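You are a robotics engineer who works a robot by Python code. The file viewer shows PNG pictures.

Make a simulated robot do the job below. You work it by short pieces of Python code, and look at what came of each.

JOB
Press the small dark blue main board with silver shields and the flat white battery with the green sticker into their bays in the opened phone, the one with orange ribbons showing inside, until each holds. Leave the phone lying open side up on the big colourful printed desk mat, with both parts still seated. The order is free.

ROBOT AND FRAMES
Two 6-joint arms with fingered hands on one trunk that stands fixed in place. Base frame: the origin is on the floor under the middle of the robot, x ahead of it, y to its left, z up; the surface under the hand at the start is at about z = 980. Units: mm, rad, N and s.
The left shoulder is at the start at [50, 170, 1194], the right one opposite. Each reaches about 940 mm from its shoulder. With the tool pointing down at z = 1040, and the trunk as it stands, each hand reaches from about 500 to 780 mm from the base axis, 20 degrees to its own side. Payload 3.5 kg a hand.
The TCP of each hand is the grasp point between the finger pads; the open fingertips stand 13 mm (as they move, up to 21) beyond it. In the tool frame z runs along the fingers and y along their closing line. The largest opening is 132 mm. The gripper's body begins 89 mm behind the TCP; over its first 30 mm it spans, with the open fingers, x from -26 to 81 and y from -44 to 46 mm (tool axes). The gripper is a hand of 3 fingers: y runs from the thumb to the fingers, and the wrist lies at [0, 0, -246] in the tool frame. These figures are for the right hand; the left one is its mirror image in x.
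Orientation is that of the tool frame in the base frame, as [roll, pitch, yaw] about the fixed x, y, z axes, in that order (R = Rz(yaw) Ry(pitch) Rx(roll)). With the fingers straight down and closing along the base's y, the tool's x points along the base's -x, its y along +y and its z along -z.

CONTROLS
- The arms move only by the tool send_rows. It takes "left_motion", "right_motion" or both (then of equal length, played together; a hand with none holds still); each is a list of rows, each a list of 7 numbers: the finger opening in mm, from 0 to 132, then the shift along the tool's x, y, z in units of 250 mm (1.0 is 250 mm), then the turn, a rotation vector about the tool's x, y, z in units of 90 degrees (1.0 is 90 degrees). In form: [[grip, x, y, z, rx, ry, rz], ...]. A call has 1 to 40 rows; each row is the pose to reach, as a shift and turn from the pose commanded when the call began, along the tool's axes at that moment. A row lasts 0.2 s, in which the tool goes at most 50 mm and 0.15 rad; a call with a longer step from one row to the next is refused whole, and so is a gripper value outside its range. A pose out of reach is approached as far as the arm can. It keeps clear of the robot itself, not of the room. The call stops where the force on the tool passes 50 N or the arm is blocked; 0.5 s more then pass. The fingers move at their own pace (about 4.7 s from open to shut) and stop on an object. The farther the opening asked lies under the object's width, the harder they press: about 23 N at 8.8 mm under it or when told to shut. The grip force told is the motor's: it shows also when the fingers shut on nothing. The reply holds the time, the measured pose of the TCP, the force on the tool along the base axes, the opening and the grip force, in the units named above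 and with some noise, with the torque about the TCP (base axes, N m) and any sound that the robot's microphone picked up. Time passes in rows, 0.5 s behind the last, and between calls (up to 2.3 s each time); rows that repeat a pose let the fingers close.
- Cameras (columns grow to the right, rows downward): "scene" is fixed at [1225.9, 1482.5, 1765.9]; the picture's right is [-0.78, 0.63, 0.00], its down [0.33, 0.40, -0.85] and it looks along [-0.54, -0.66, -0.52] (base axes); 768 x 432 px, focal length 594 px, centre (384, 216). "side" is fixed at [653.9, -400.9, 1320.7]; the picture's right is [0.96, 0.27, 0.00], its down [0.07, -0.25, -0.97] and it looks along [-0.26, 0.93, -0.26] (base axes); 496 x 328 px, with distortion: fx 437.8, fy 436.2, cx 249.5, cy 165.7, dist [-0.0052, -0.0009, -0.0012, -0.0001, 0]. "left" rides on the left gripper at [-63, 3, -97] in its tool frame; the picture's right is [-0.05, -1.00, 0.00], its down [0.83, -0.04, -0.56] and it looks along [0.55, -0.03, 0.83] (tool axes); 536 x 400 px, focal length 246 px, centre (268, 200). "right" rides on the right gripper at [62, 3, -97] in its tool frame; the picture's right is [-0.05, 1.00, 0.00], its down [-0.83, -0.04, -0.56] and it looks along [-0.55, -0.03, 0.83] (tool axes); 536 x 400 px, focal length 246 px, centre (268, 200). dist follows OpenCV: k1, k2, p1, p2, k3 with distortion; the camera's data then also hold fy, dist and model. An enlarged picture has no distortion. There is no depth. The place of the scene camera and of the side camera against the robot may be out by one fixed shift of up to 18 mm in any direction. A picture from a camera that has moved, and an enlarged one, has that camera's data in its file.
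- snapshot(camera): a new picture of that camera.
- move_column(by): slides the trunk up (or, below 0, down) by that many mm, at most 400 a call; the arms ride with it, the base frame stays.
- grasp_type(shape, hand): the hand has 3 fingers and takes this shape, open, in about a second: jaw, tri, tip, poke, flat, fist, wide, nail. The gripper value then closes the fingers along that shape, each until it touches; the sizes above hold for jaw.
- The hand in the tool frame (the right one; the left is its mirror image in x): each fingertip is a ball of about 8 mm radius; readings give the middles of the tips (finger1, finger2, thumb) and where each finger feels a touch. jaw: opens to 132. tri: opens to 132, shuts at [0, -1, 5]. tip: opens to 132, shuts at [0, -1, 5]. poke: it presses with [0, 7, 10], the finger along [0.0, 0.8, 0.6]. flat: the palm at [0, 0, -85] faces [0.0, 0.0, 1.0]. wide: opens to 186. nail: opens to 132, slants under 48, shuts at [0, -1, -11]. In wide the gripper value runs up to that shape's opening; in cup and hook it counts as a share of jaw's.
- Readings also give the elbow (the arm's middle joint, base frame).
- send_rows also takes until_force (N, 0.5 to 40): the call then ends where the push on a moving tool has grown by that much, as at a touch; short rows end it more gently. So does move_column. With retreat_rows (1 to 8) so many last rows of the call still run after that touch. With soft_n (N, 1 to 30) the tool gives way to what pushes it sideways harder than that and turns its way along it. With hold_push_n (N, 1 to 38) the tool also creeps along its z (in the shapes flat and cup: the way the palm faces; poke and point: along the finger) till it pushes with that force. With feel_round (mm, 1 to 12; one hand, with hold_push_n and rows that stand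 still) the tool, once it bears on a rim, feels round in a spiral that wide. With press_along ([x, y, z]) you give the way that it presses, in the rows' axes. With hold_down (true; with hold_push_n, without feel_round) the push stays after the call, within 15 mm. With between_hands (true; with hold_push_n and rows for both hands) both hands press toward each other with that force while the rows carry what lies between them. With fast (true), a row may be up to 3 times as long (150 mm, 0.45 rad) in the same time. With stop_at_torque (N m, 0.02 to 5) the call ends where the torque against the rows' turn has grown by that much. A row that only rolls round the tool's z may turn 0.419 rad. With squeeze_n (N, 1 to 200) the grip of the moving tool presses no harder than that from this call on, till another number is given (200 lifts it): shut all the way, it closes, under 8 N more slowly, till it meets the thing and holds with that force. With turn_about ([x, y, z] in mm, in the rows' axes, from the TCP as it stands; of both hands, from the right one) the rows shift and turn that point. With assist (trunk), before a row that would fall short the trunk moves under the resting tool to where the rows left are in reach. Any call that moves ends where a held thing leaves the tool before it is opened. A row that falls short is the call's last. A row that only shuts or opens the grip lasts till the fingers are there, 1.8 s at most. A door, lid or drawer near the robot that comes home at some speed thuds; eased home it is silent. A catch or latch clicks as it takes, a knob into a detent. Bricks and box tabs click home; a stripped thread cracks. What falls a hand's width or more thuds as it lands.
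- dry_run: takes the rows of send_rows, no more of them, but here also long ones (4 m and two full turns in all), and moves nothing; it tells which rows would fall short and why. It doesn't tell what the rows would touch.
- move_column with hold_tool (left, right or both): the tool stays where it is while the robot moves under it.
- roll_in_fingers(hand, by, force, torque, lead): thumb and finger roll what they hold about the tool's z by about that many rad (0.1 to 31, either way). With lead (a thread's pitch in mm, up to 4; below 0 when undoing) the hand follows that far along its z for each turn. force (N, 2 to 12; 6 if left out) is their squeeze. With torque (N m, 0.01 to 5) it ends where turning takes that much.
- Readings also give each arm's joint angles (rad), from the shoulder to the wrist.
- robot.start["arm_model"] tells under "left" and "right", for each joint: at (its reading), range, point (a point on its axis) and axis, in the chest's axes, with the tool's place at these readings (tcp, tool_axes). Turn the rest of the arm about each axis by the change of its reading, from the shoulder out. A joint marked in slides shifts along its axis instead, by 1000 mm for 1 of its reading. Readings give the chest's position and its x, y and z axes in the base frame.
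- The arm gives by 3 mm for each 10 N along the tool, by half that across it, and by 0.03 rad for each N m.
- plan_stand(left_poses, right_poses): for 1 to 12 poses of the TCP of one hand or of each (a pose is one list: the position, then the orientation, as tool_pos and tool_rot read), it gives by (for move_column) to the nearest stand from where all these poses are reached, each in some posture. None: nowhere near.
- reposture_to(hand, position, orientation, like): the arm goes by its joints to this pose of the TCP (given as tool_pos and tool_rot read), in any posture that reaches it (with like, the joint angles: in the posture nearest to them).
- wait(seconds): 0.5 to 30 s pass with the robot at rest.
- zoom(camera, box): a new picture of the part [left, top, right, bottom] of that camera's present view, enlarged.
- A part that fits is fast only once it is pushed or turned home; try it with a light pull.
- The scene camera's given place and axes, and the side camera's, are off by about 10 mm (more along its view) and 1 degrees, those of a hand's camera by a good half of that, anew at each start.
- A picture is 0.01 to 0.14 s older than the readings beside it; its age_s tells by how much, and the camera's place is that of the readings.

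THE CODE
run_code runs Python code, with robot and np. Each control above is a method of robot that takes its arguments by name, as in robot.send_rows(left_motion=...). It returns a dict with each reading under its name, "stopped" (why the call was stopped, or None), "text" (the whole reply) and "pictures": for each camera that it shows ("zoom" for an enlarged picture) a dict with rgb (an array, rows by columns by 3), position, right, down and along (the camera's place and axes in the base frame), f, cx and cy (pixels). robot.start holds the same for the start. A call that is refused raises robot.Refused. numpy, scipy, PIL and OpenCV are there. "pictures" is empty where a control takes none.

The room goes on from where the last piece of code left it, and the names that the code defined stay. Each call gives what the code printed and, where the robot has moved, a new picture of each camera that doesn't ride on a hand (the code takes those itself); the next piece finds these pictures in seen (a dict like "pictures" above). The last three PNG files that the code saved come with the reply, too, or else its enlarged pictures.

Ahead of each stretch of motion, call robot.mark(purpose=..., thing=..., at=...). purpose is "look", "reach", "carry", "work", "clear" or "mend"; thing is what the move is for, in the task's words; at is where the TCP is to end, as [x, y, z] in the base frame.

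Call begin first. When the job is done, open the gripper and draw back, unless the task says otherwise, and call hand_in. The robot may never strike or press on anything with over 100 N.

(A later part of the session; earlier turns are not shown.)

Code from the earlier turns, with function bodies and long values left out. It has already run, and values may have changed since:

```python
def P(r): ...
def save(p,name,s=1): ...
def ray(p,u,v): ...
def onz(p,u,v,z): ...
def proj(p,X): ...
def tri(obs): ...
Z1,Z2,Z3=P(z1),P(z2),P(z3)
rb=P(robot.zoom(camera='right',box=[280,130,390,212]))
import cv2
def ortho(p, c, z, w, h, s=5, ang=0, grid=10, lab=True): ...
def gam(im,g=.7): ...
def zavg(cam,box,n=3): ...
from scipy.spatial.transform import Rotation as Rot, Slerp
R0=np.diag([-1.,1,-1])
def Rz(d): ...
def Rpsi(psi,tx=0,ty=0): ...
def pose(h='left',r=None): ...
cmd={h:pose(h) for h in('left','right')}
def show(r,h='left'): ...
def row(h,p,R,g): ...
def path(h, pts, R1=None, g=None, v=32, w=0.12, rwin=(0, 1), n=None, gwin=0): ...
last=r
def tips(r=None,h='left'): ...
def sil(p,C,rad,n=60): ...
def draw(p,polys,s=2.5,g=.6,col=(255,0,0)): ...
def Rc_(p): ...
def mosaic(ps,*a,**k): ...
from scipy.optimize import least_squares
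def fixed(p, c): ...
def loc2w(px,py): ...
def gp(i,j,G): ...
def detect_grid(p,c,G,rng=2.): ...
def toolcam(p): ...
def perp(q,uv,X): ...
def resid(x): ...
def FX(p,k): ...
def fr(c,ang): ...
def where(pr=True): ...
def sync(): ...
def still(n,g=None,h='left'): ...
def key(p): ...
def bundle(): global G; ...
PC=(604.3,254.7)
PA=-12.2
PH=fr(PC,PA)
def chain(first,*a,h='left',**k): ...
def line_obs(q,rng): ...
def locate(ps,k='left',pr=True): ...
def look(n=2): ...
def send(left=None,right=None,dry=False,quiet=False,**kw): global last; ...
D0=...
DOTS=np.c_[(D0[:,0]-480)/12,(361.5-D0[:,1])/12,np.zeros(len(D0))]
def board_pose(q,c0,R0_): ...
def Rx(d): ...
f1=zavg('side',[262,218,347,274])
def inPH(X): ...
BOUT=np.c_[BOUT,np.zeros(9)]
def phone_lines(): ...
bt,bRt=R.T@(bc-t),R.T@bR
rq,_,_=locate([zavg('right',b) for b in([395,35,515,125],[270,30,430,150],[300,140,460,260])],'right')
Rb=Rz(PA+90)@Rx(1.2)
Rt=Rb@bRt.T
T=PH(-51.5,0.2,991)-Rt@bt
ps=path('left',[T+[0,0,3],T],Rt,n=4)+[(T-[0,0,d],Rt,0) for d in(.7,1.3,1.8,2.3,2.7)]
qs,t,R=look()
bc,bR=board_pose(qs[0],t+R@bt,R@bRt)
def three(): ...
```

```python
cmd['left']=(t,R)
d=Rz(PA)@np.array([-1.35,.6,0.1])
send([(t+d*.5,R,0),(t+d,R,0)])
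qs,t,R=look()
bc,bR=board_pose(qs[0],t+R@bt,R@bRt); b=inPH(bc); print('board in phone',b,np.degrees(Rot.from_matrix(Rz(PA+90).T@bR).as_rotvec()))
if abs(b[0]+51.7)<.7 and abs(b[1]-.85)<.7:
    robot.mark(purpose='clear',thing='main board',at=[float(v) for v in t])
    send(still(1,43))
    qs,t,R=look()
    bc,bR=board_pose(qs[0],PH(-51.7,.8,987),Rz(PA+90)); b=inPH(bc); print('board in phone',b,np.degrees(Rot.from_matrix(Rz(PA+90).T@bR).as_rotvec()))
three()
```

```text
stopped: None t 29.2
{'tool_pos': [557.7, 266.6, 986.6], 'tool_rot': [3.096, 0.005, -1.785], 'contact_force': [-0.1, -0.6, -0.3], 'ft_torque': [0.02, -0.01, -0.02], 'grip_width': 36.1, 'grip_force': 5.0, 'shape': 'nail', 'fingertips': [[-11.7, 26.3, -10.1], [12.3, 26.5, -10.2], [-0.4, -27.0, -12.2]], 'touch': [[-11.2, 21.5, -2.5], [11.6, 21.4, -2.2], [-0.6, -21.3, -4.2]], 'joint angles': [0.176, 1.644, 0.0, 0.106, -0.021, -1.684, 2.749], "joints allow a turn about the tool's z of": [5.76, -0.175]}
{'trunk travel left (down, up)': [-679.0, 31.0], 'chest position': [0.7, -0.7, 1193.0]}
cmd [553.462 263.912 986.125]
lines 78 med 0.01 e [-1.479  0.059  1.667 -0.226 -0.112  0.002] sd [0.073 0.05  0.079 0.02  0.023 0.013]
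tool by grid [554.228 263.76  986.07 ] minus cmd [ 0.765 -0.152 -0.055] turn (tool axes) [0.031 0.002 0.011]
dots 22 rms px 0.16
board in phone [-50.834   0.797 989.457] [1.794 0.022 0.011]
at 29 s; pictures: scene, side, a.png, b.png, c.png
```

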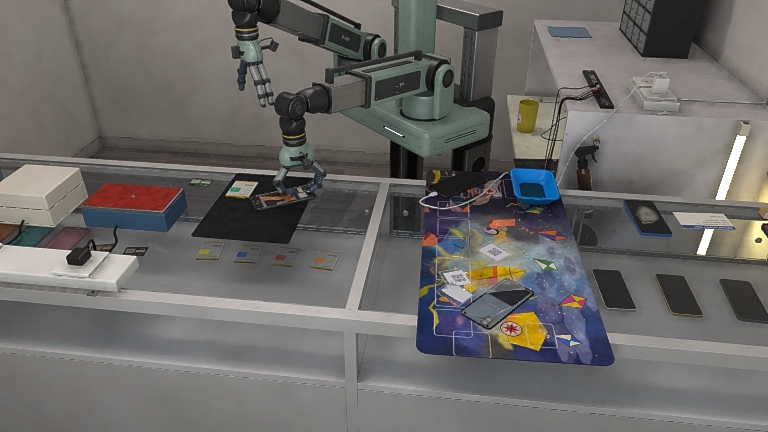

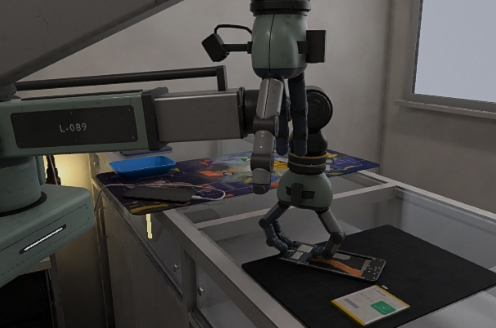

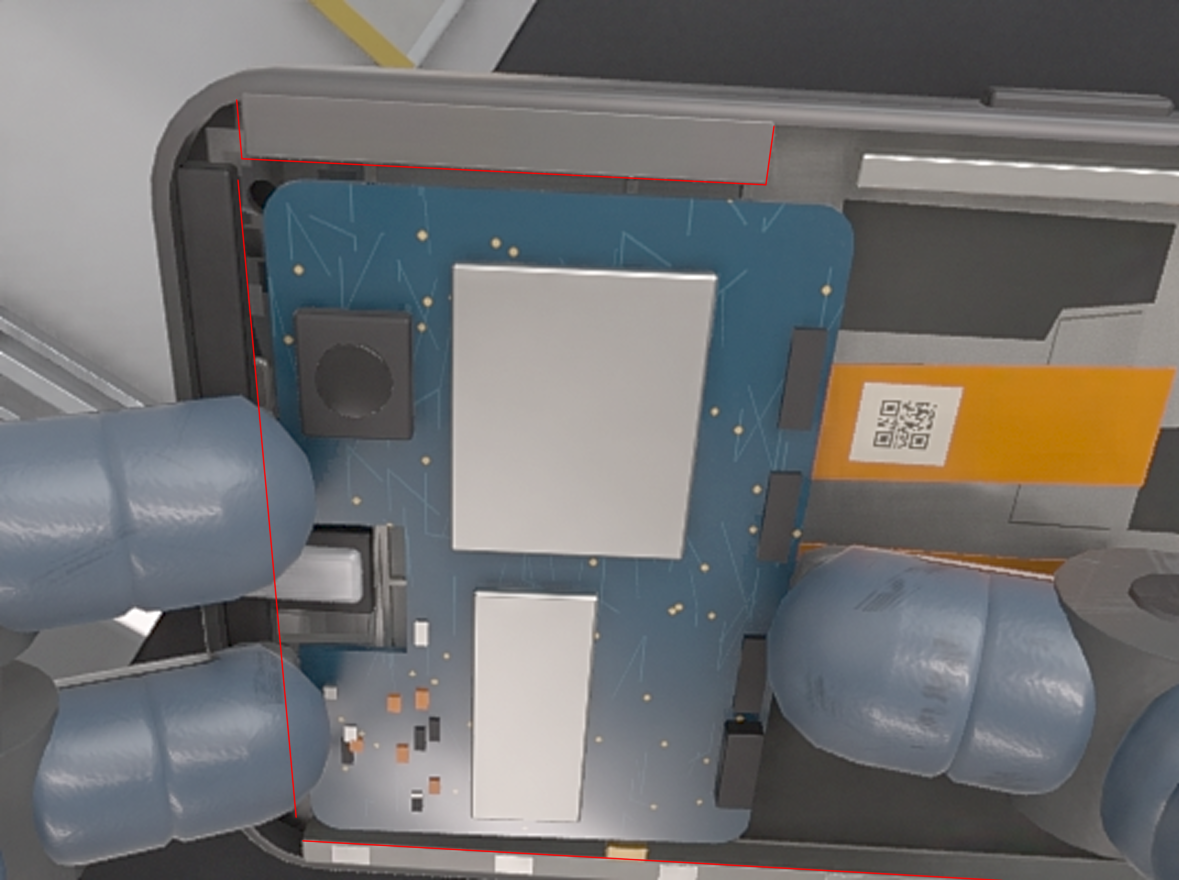

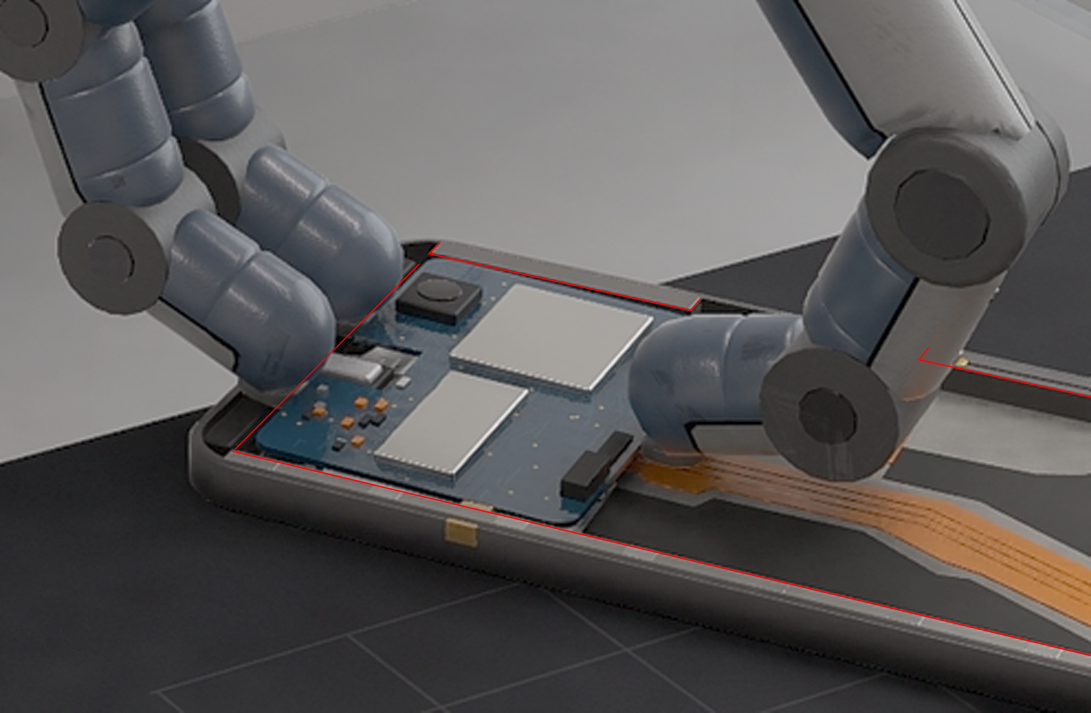

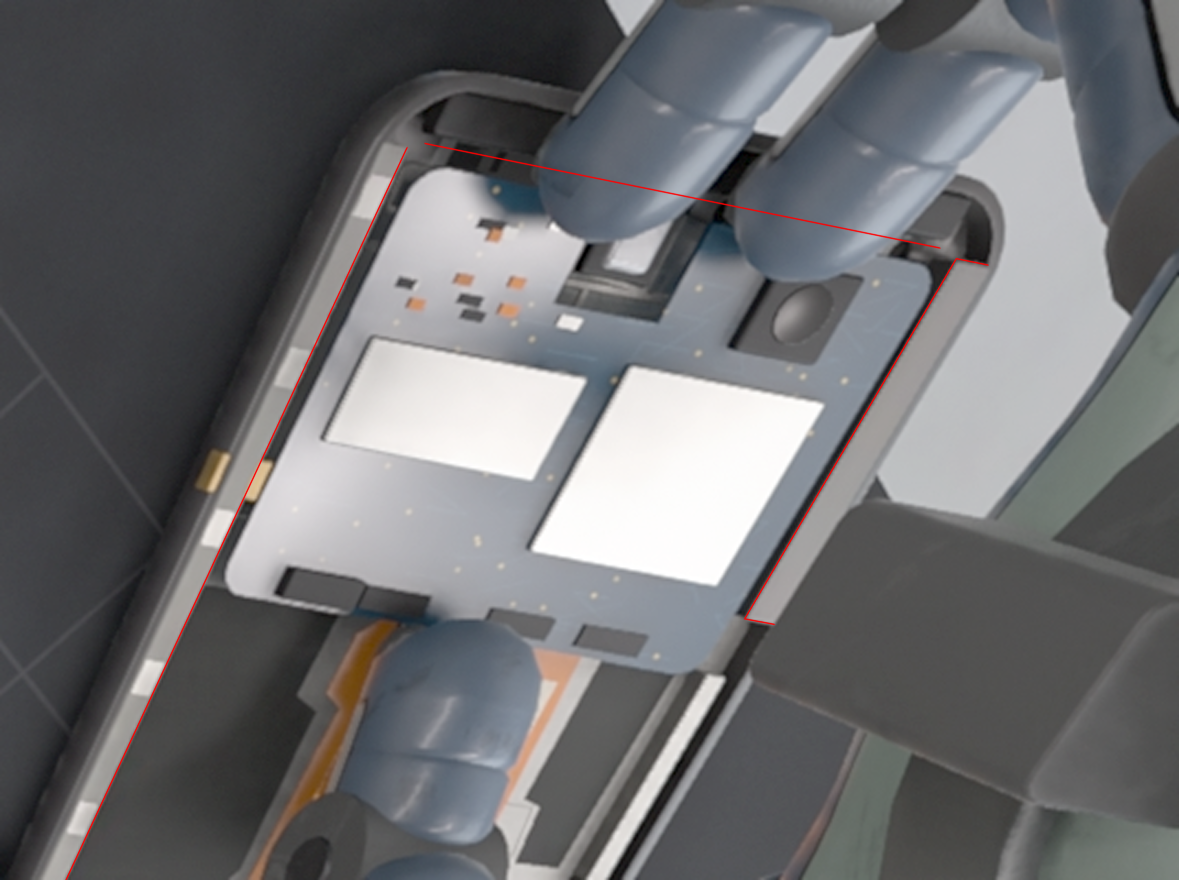

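```python
cmd['left']=(t,R)
d=Rz(PA)@np.array([-.9,-.1,0])
send([(t+d,R,0),(t+d,R,0),(t+d,R,44)])
qs,t,R=look()
bc,bR=board_pose(qs[0],PH(-51.7,.8,987),Rz(PA+90)); b=inPH(bc); print('board in phone',b,np.degrees(Rot.from_matrix(Rz(PA+90).T@bR).as_rotvec()))
three()
```

```text
stopped: None t 30.5
{'tool_pos': [556.1, 266.8, 987.2], 'tool_rot': [3.096, 0.005, -1.785], 'contact_force': [0.3, -0.4, 1.3], 'mean force': [0.46, -0.09, 0.34], 'ft_torque': [-0.01, -0.01, 0.0], 'grip_width': 42.2, 'grip_force': 0.1, 'shape': 'nail', 'fingertips': [[-11.7, 30.1, -10.0], [11.9, 30.2, -11.3], [0.9, -30.5, -12.1]], 'touch': [None, [15.1, 26.0, -2.3], None], 'joint angles': [0.178, 1.646, 0.0, 0.106, -0.023, -1.684, 2.747], "joints allow a turn about the tool's z of": [5.76, -0.175]}
{'trunk travel left (down, up)': [-679.0, 31.0], 'chest position': [0.7, -0.7, 1193.0]}
cmd [553.327 263.853 986.07 ]
lines 77 med 0.009 e [-1.456  1.323  0.172 -0.106 -0.182 -0.039] sd [0.08  0.055 0.082 0.022 0.025 0.014]
tool by grid [552.882 264.114 986.43 ] minus cmd [-0.445  0.262  0.36 ] turn (tool axes) [-0.012  0.001 -0.002]
dots 23 rms px 0.17
board in phone [-52.219   0.907 986.566] [0.259 0.146 0.072]
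at 31 s; pictures: scene, side, a.png, b.png, c.png
```

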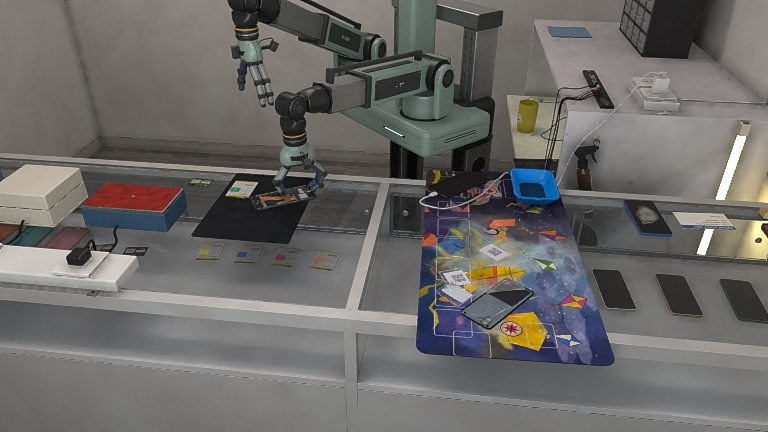

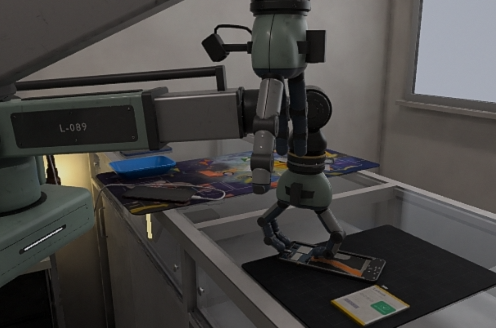

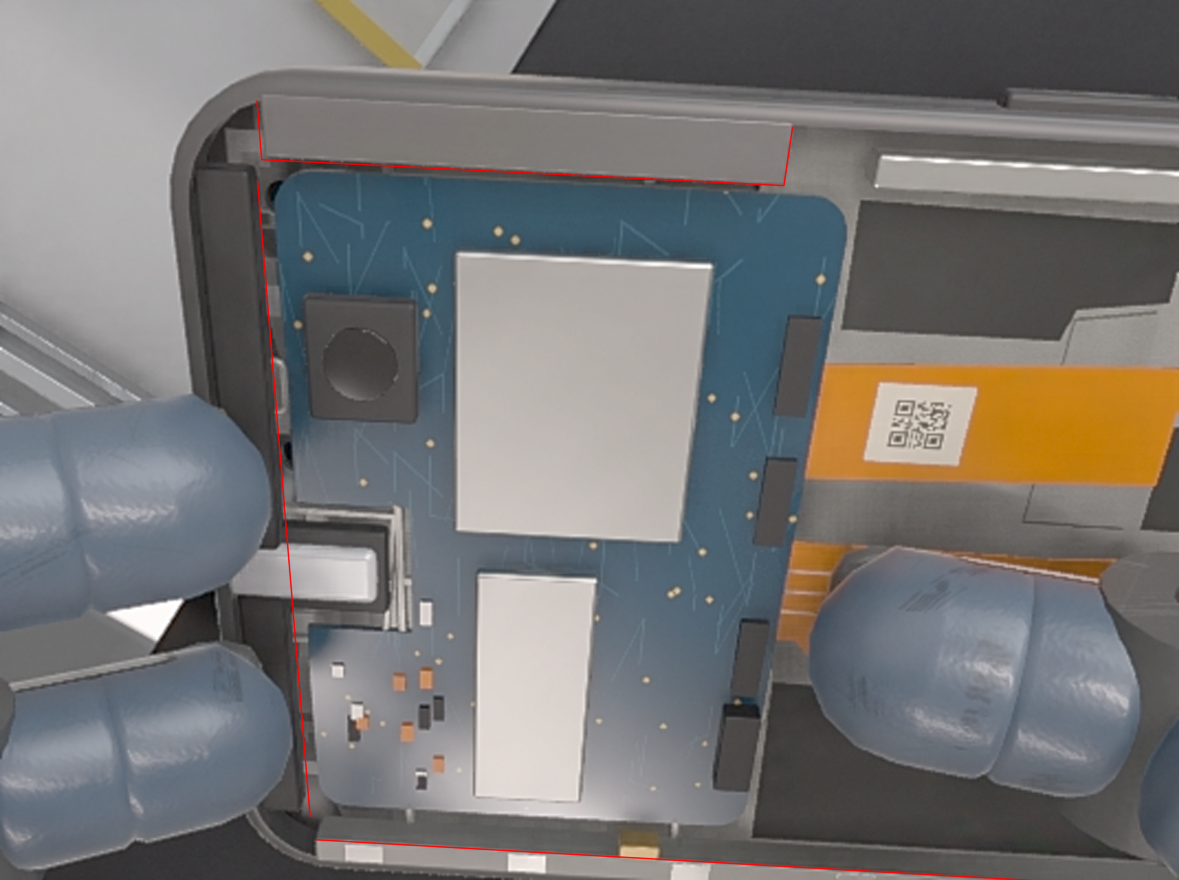

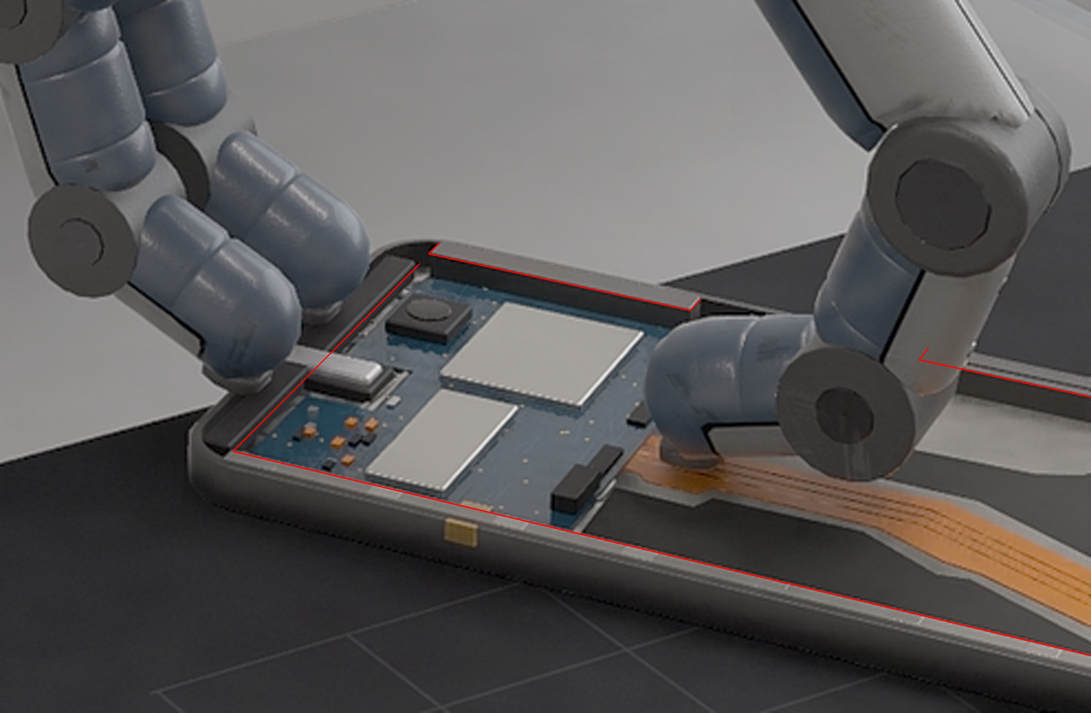

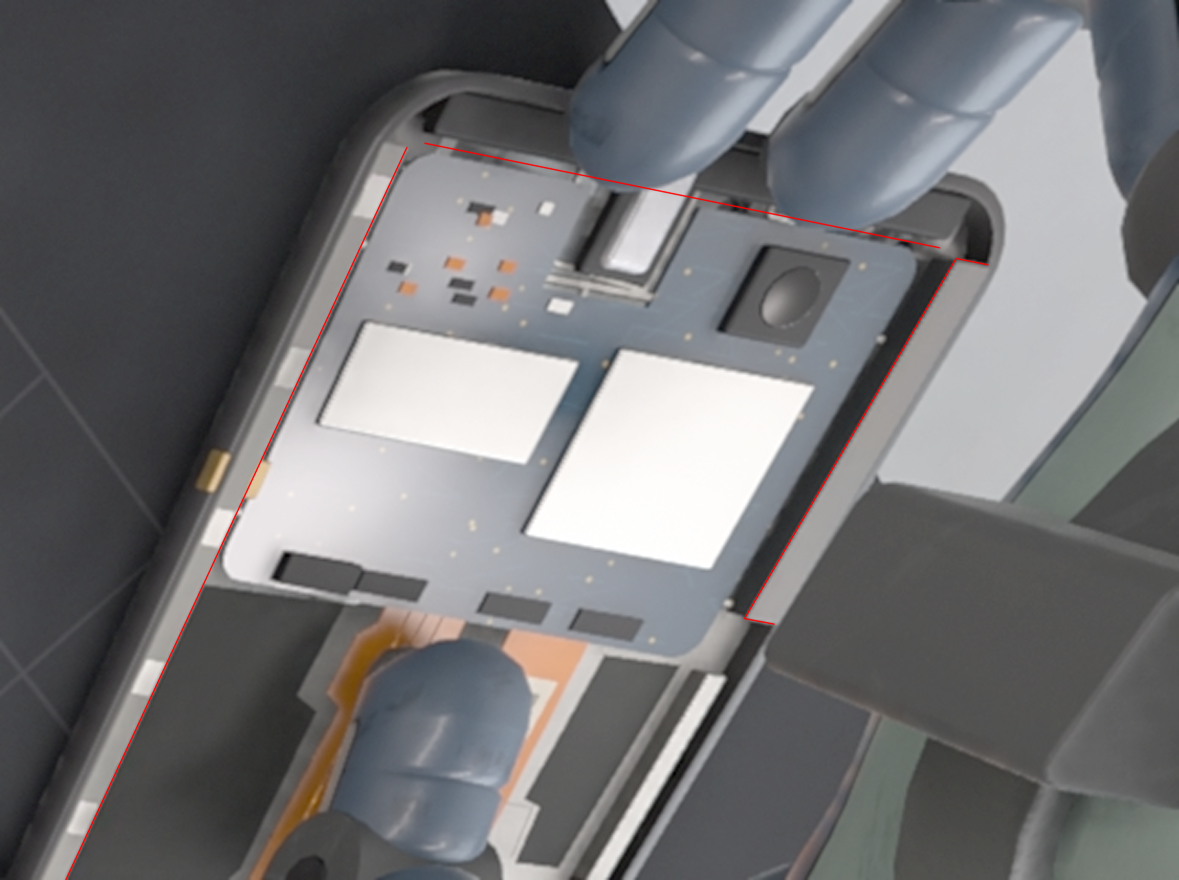

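```python
cmd['left']=(t,R); B1=(bc.copy(),bR.copy())
Rt=Rpsi(77.8,tx=2.5); T=PH(-52.2+8.5,0.9+0.5,989.5)
robot.mark(purpose='work',thing='main board',at=[float(T[0]),float(T[1]),985.5])
ps=chain([(t+[0,0,3],R,44),(t+[0,0,7],R,44)],[t+[0,0,11],T+[0,0,8],T],Rt,g=4,n=8)
send(ps,squeeze_n=12)
qs,t,R=look(); print('tool in phone',inPH(t),[inPH(t+R@np.array(f)) for f in last['left_fingertips']])
three()
```

```text
stopped: None t 33.2
{'tool_pos': [564.9, 268.4, 988.3], 'tool_rot': [-3.1, 0.003, -1.777], 'contact_force': [-0.9, -0.5, 0.6], 'ft_torque': [-0.02, 0.0, 0.02], 'grip_width': 6.4, 'grip_force': 6.5, 'shape': 'nail', 'fingertips': [[-12.5, 7.7, -13.0], [12.2, 8.0, -12.0], [-0.8, -12.6, -12.6]], 'joint angles': [0.194, 1.651, 0.0, 0.094, 0.012, -1.611, 2.74], "joints allow a turn about the tool's z of": [5.76, -0.175]}
{'trunk travel left (down, up)': [-679.0, 31.0], 'chest position': [0.7, -0.6, 1193.0]}
cmd [561.883 265.303 989.5  ]
lines 84 med 0.011 e [-2.052  0.8    0.698 -0.137 -0.108 -0.076] sd [0.081 0.059 0.041 0.018 0.025 0.011]
tool by grid [561.288 265.412 988.397] minus cmd [-0.595  0.109 -1.103] turn (tool axes) [-0.278 -0.052 -0.24 ]
tool in phone [-44.305   1.381 988.397] [array([ -52.556,   13.837, 1001.098]), array([ -52.712,  -10.863, 1000.069]), array([ -32.206,    2.222, 1001.477])]
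at 33 s; pictures: scene, side, a.png, b.png, c.png
```

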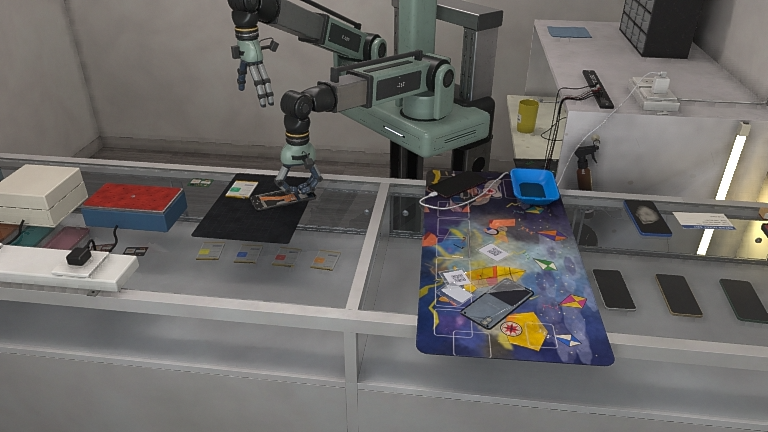

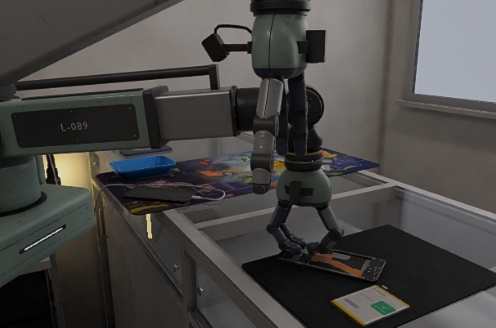

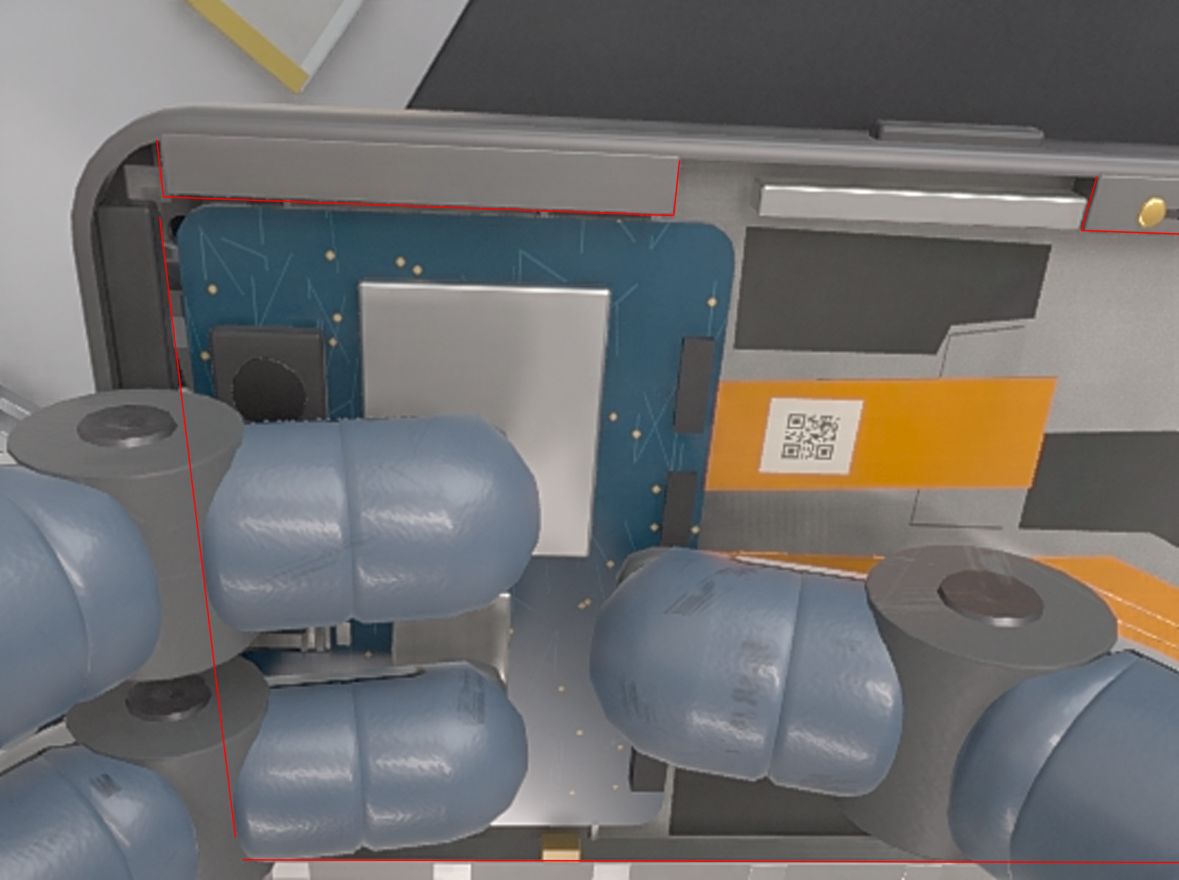

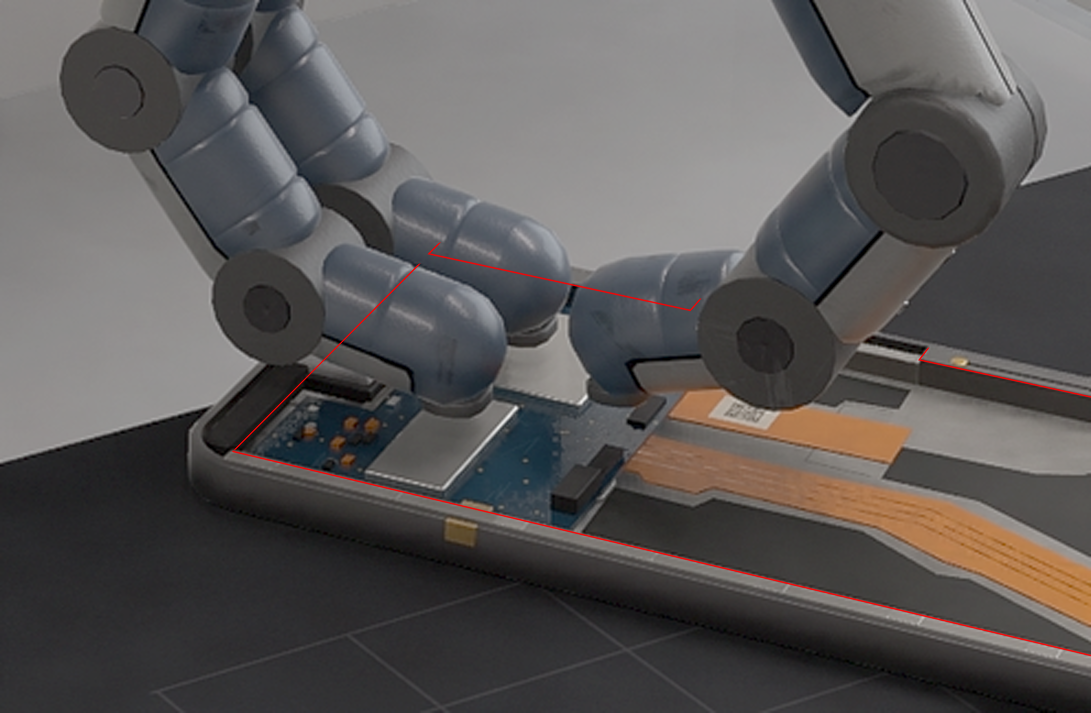

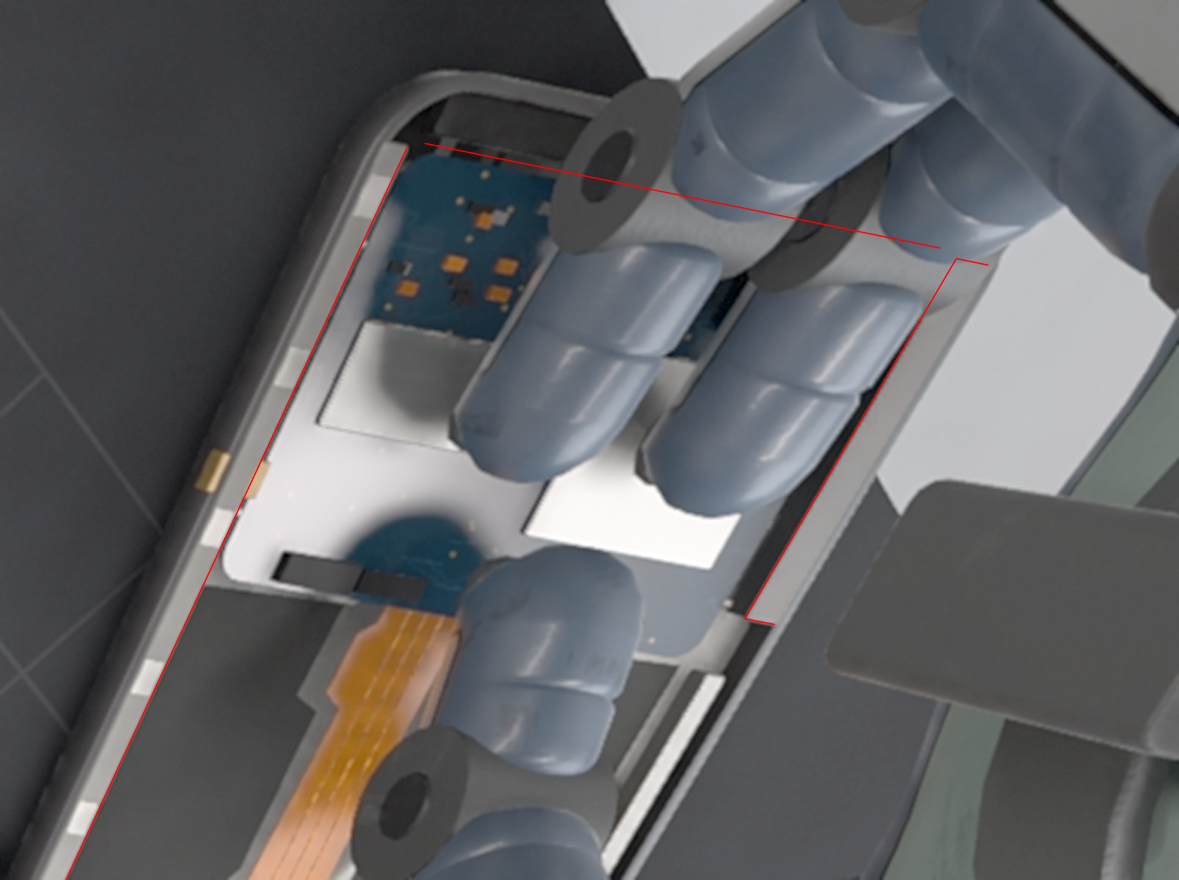

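```python
cmd['left']=(t,R)
r=send([(t-[0,0,d],R,4) for d in(2,3.5,5,6,7,8,9,10,11,12,13)],until_force=20)
print([l for l in r['text'].split('\n') if not l.startswith(('left_','right_'))])
qs,t2,R2=look(); print(inPH(t2))
three()
```

```text
stopped: None t 36.1
{'tool_pos': [563.6, 268.2, 985.0], 'tool_rot': [-3.1, 0.005, -1.78], 'contact_force': [-0.1, -0.3, 18.5], 'ft_torque': [0.01, 0.16, -0.02], 'grip_width': 4.3, 'grip_force': 0.1, 'shape': 'nail', 'fingertips': [[-12.0, 9.2, -12.1], [12.4, 9.3, -12.2], [0.2, -10.8, -11.9]], 'touch': [[-11.0, 9.3, -4.6], [11.9, 8.7, -4.2], [-3.9, -5.2, -3.8]], 'joint angles': [0.194, 1.641, 0.0, 0.094, 0.01, -1.602, 2.74], "joints allow a turn about the tool's z of": [5.76, -0.175]}
{'trunk travel left (down, up)': [-679.0, 31.0], 'chest position': [-0.6, -0.4, 1193.0], 'heard': 'snap'}
cmd [561.288 265.412 975.397]
['time_s: 36.1', "left joints allow a turn about the tool's z of: [5.76, -0.175]", 'trunk travel left (down, up): [-679.0, 31.0]', 'chest position: [-0.6, -0.4, 1193.0]', 'chest axes: [[1.0, 0.0, 0.0009], [0.0, 1.0, 0.0001], [-0.0009, -0.0001, 1.0]]', 'heard: snap']
lines 81 med 0.009 e [-1.13   1.131  1.438 -0.12  -0.086 -0.016] sd [0.081 0.057 0.047 0.018 0.026 0.012]
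tool by grid [560.43  265.155 984.195] minus cmd [-0.858 -0.257  8.798] turn (tool axes) [ 0.012 -0.1    0.04 ]
[-45.089   0.948 984.195]
at 36 s; pictures: scene, side, a.png, b.png, c.png
```

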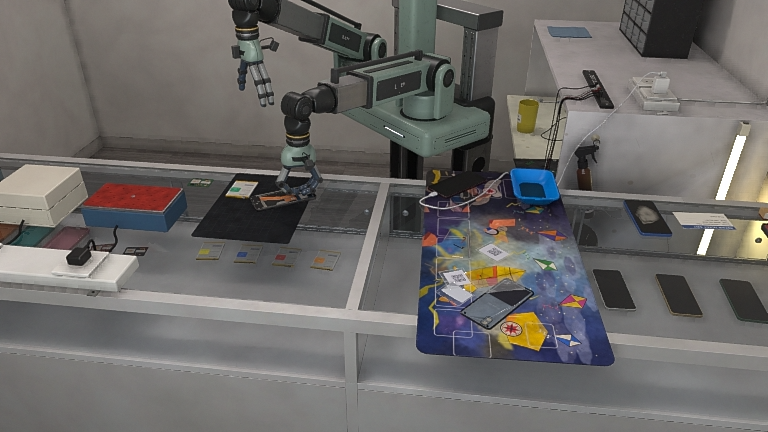

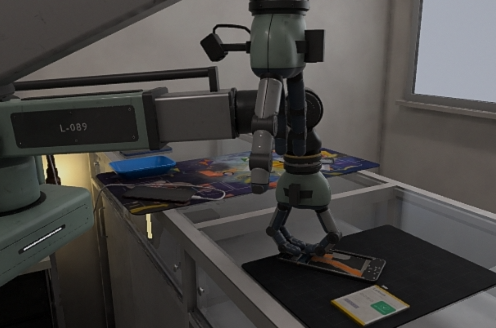

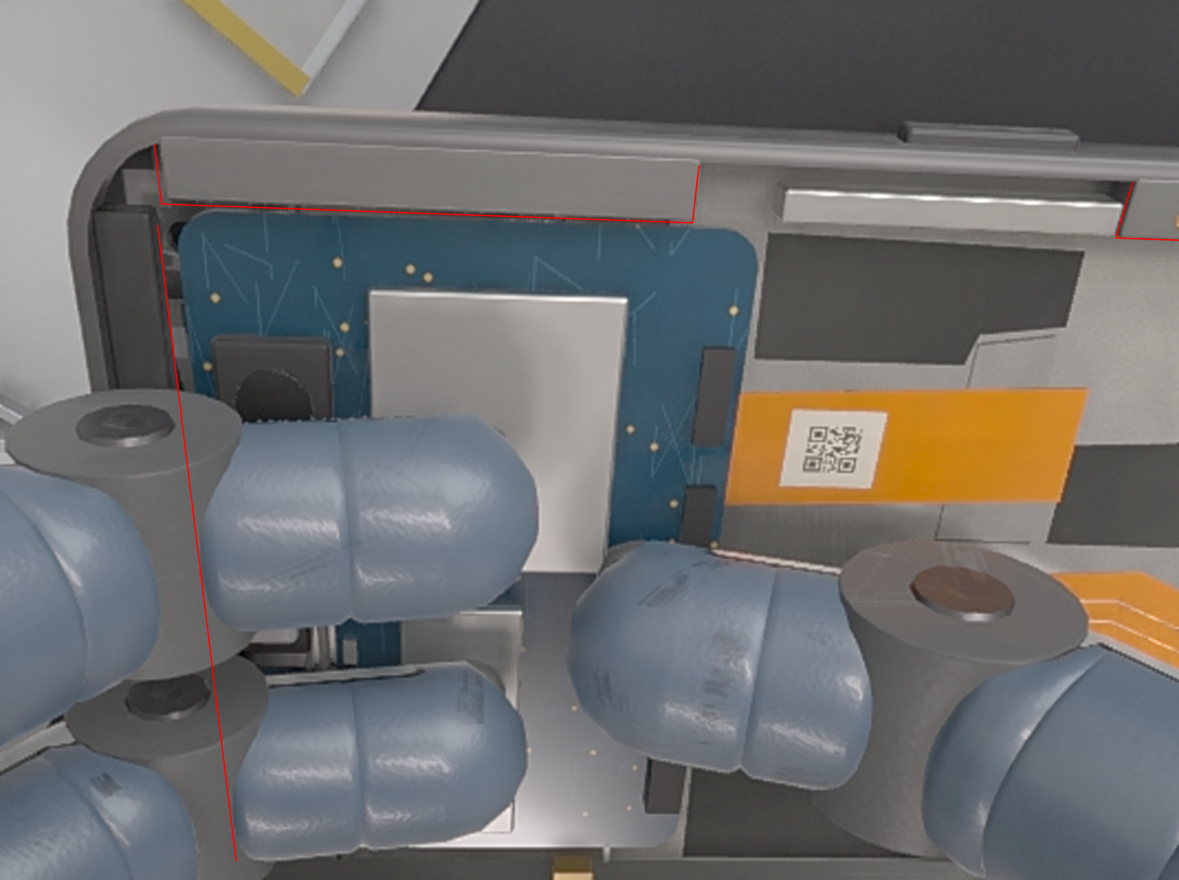

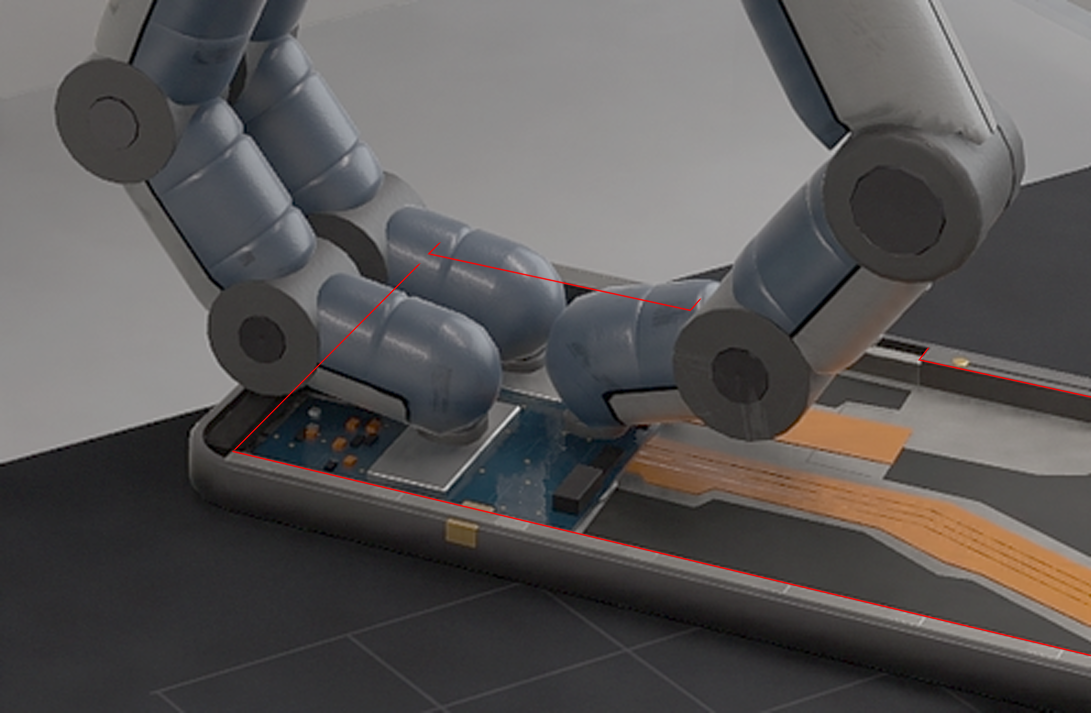

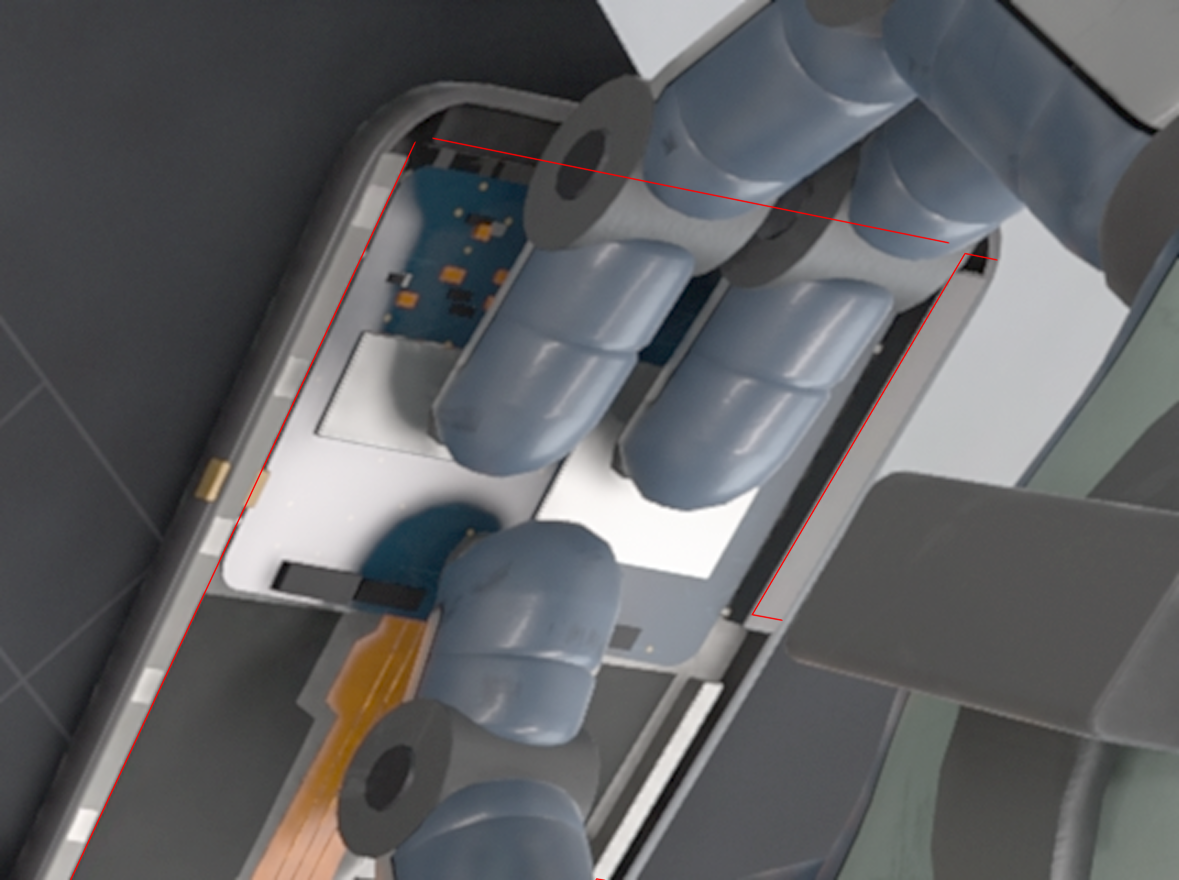

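```python
BC=(672.5,144.6)
ims=[ortho(FX(p,k),BC,987,80,110,6,ang=-45,grid=5) for p,k in((rb,'right'),(Z2,'side'),(Z1,'scene'))]
save(gam(np.hstack(ims)),'a.png')
e=zavg('side',[325,275,415,328]); save(gam(e['rgb']),'b.png',2.5)
```

```text
at 36 s; pictures: a.png, b.png
```

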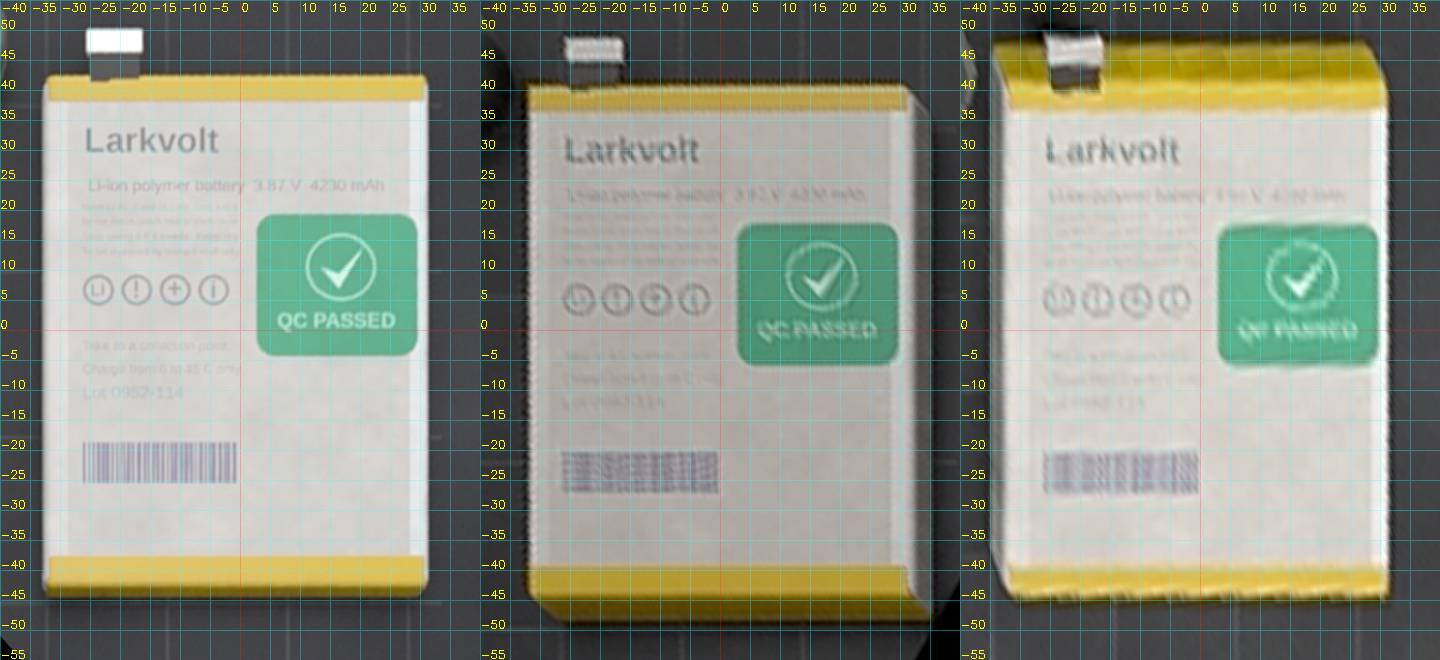

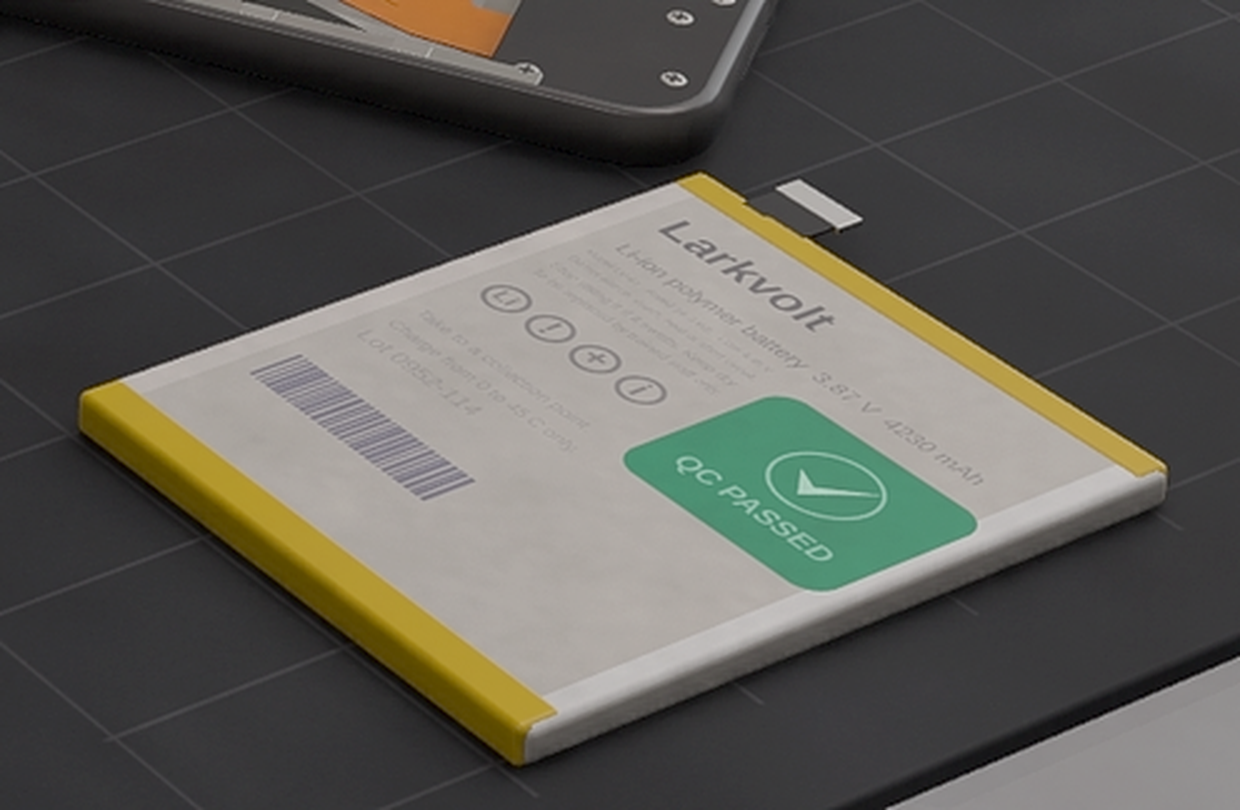

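```python
BA=fr(BC,-45)
p0,R_=cmd['left']
T=BA(3.0,-1.1,1028)
up=[(p0+[0,0,d],R_,4) for d in(5,12,21)]
ps=chain(up,[p0+[0,0,60],T+[0,0,22],T],Rpsi(-45,tx=-.3),g=104,w=.14)
rs=path('right',[[530,-70,1170]],n=len(ps)-6); rs+=[rs[-1]]*6
send(ps,rs,dry=True)
robot.mark(purpose='reach',thing='battery',at=[float(T[0]),float(T[1]),997.])
send(ps,rs,squeeze_n=12)
qs,t,R=look()
save(gam(qs[0]['rgb'],.7),'a.png',2)
save(gam(ortho(qs[0],BC,987,80,110,8,ang=-45,grid=5)),'b.png')
```

```text
25 every row is in reach
left fingertips at the last pose, as now bent (base frame): [[691.0, 142.0, 1040.0], [674.0, 159.0, 1040.0], [669.0, 136.0, 1040.0]]
right fingertips at the last pose, as now bent (base frame): [[518.0, 3.0, 1163.0], [542.0, 3.0, 1163.0], [529.0, -146.0, 1164.0]]
stopped: None t 42.3
{'tool_pos': [674.4, 143.4, 1029.1], 'tool_rot': [3.133, 0.002, 2.355], 'contact_force': [0.4, 0.8, 0.6], 'ft_torque': [0.03, -0.01, -0.03], 'grip_width': 102.1, 'grip_force': 0.0, 'shape': 'nail', 'fingertips': [[-12.0, 60.1, 3.9], [11.9, 59.7, 4.9], [-0.3, -61.6, 4.2]], 'joint angles': [-0.045, 1.702, 0.0, 0.209, -0.007, -1.693, 0.827], "joints allow a turn about the tool's z of": [3.84, -2.094]}
{'trunk travel left (down, up)': [-679.0, 31.0], 'chest position': [0.5, 0.5, 1194.7]}
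cmd [ 673.844  141.701 1028.   ]
stopped: None t 42.3
{'tool_pos': [529.6, -71.4, 1168.3], 'tool_rot': [-3.139, -0.001, -3.141], 'contact_force': [-0.8, -0.3, 0.6], 'ft_torque': [0.0, 0.02, 0.0], 'grip_width': 131.6, 'grip_force': 0.1, 'shape': 'jaw', 'fingertips': [[11.7, 73.2, 4.8], [-11.9, 73.2, 5.1], [0.4, -74.8, 3.7]], 'joint angles': [-0.204, 1.995, 0.0, 0.117, -0.002, -1.995, -1.367], "joints allow a turn about the tool's z of": [4.363, -1.571]}
{'trunk travel left (down, up)': [-679.0, 31.0], 'chest position': [0.5, 0.5, 1194.7]}
cmd [ 530.  -70. 1170.]
lines 215 med 0.02 e [ 2.837 -2.594 -2.19  -0.156 -0.069 -0.116] sd [0.056 0.043 0.019 0.014 0.016 0.005]
tool by grid [ 675.424  138.373 1029.605] minus cmd [ 1.581 -3.328  1.605] turn (tool axes) [-0.308  0.087  0.092]
at 42 s; pictures: scene, side, a.png, b.png
```

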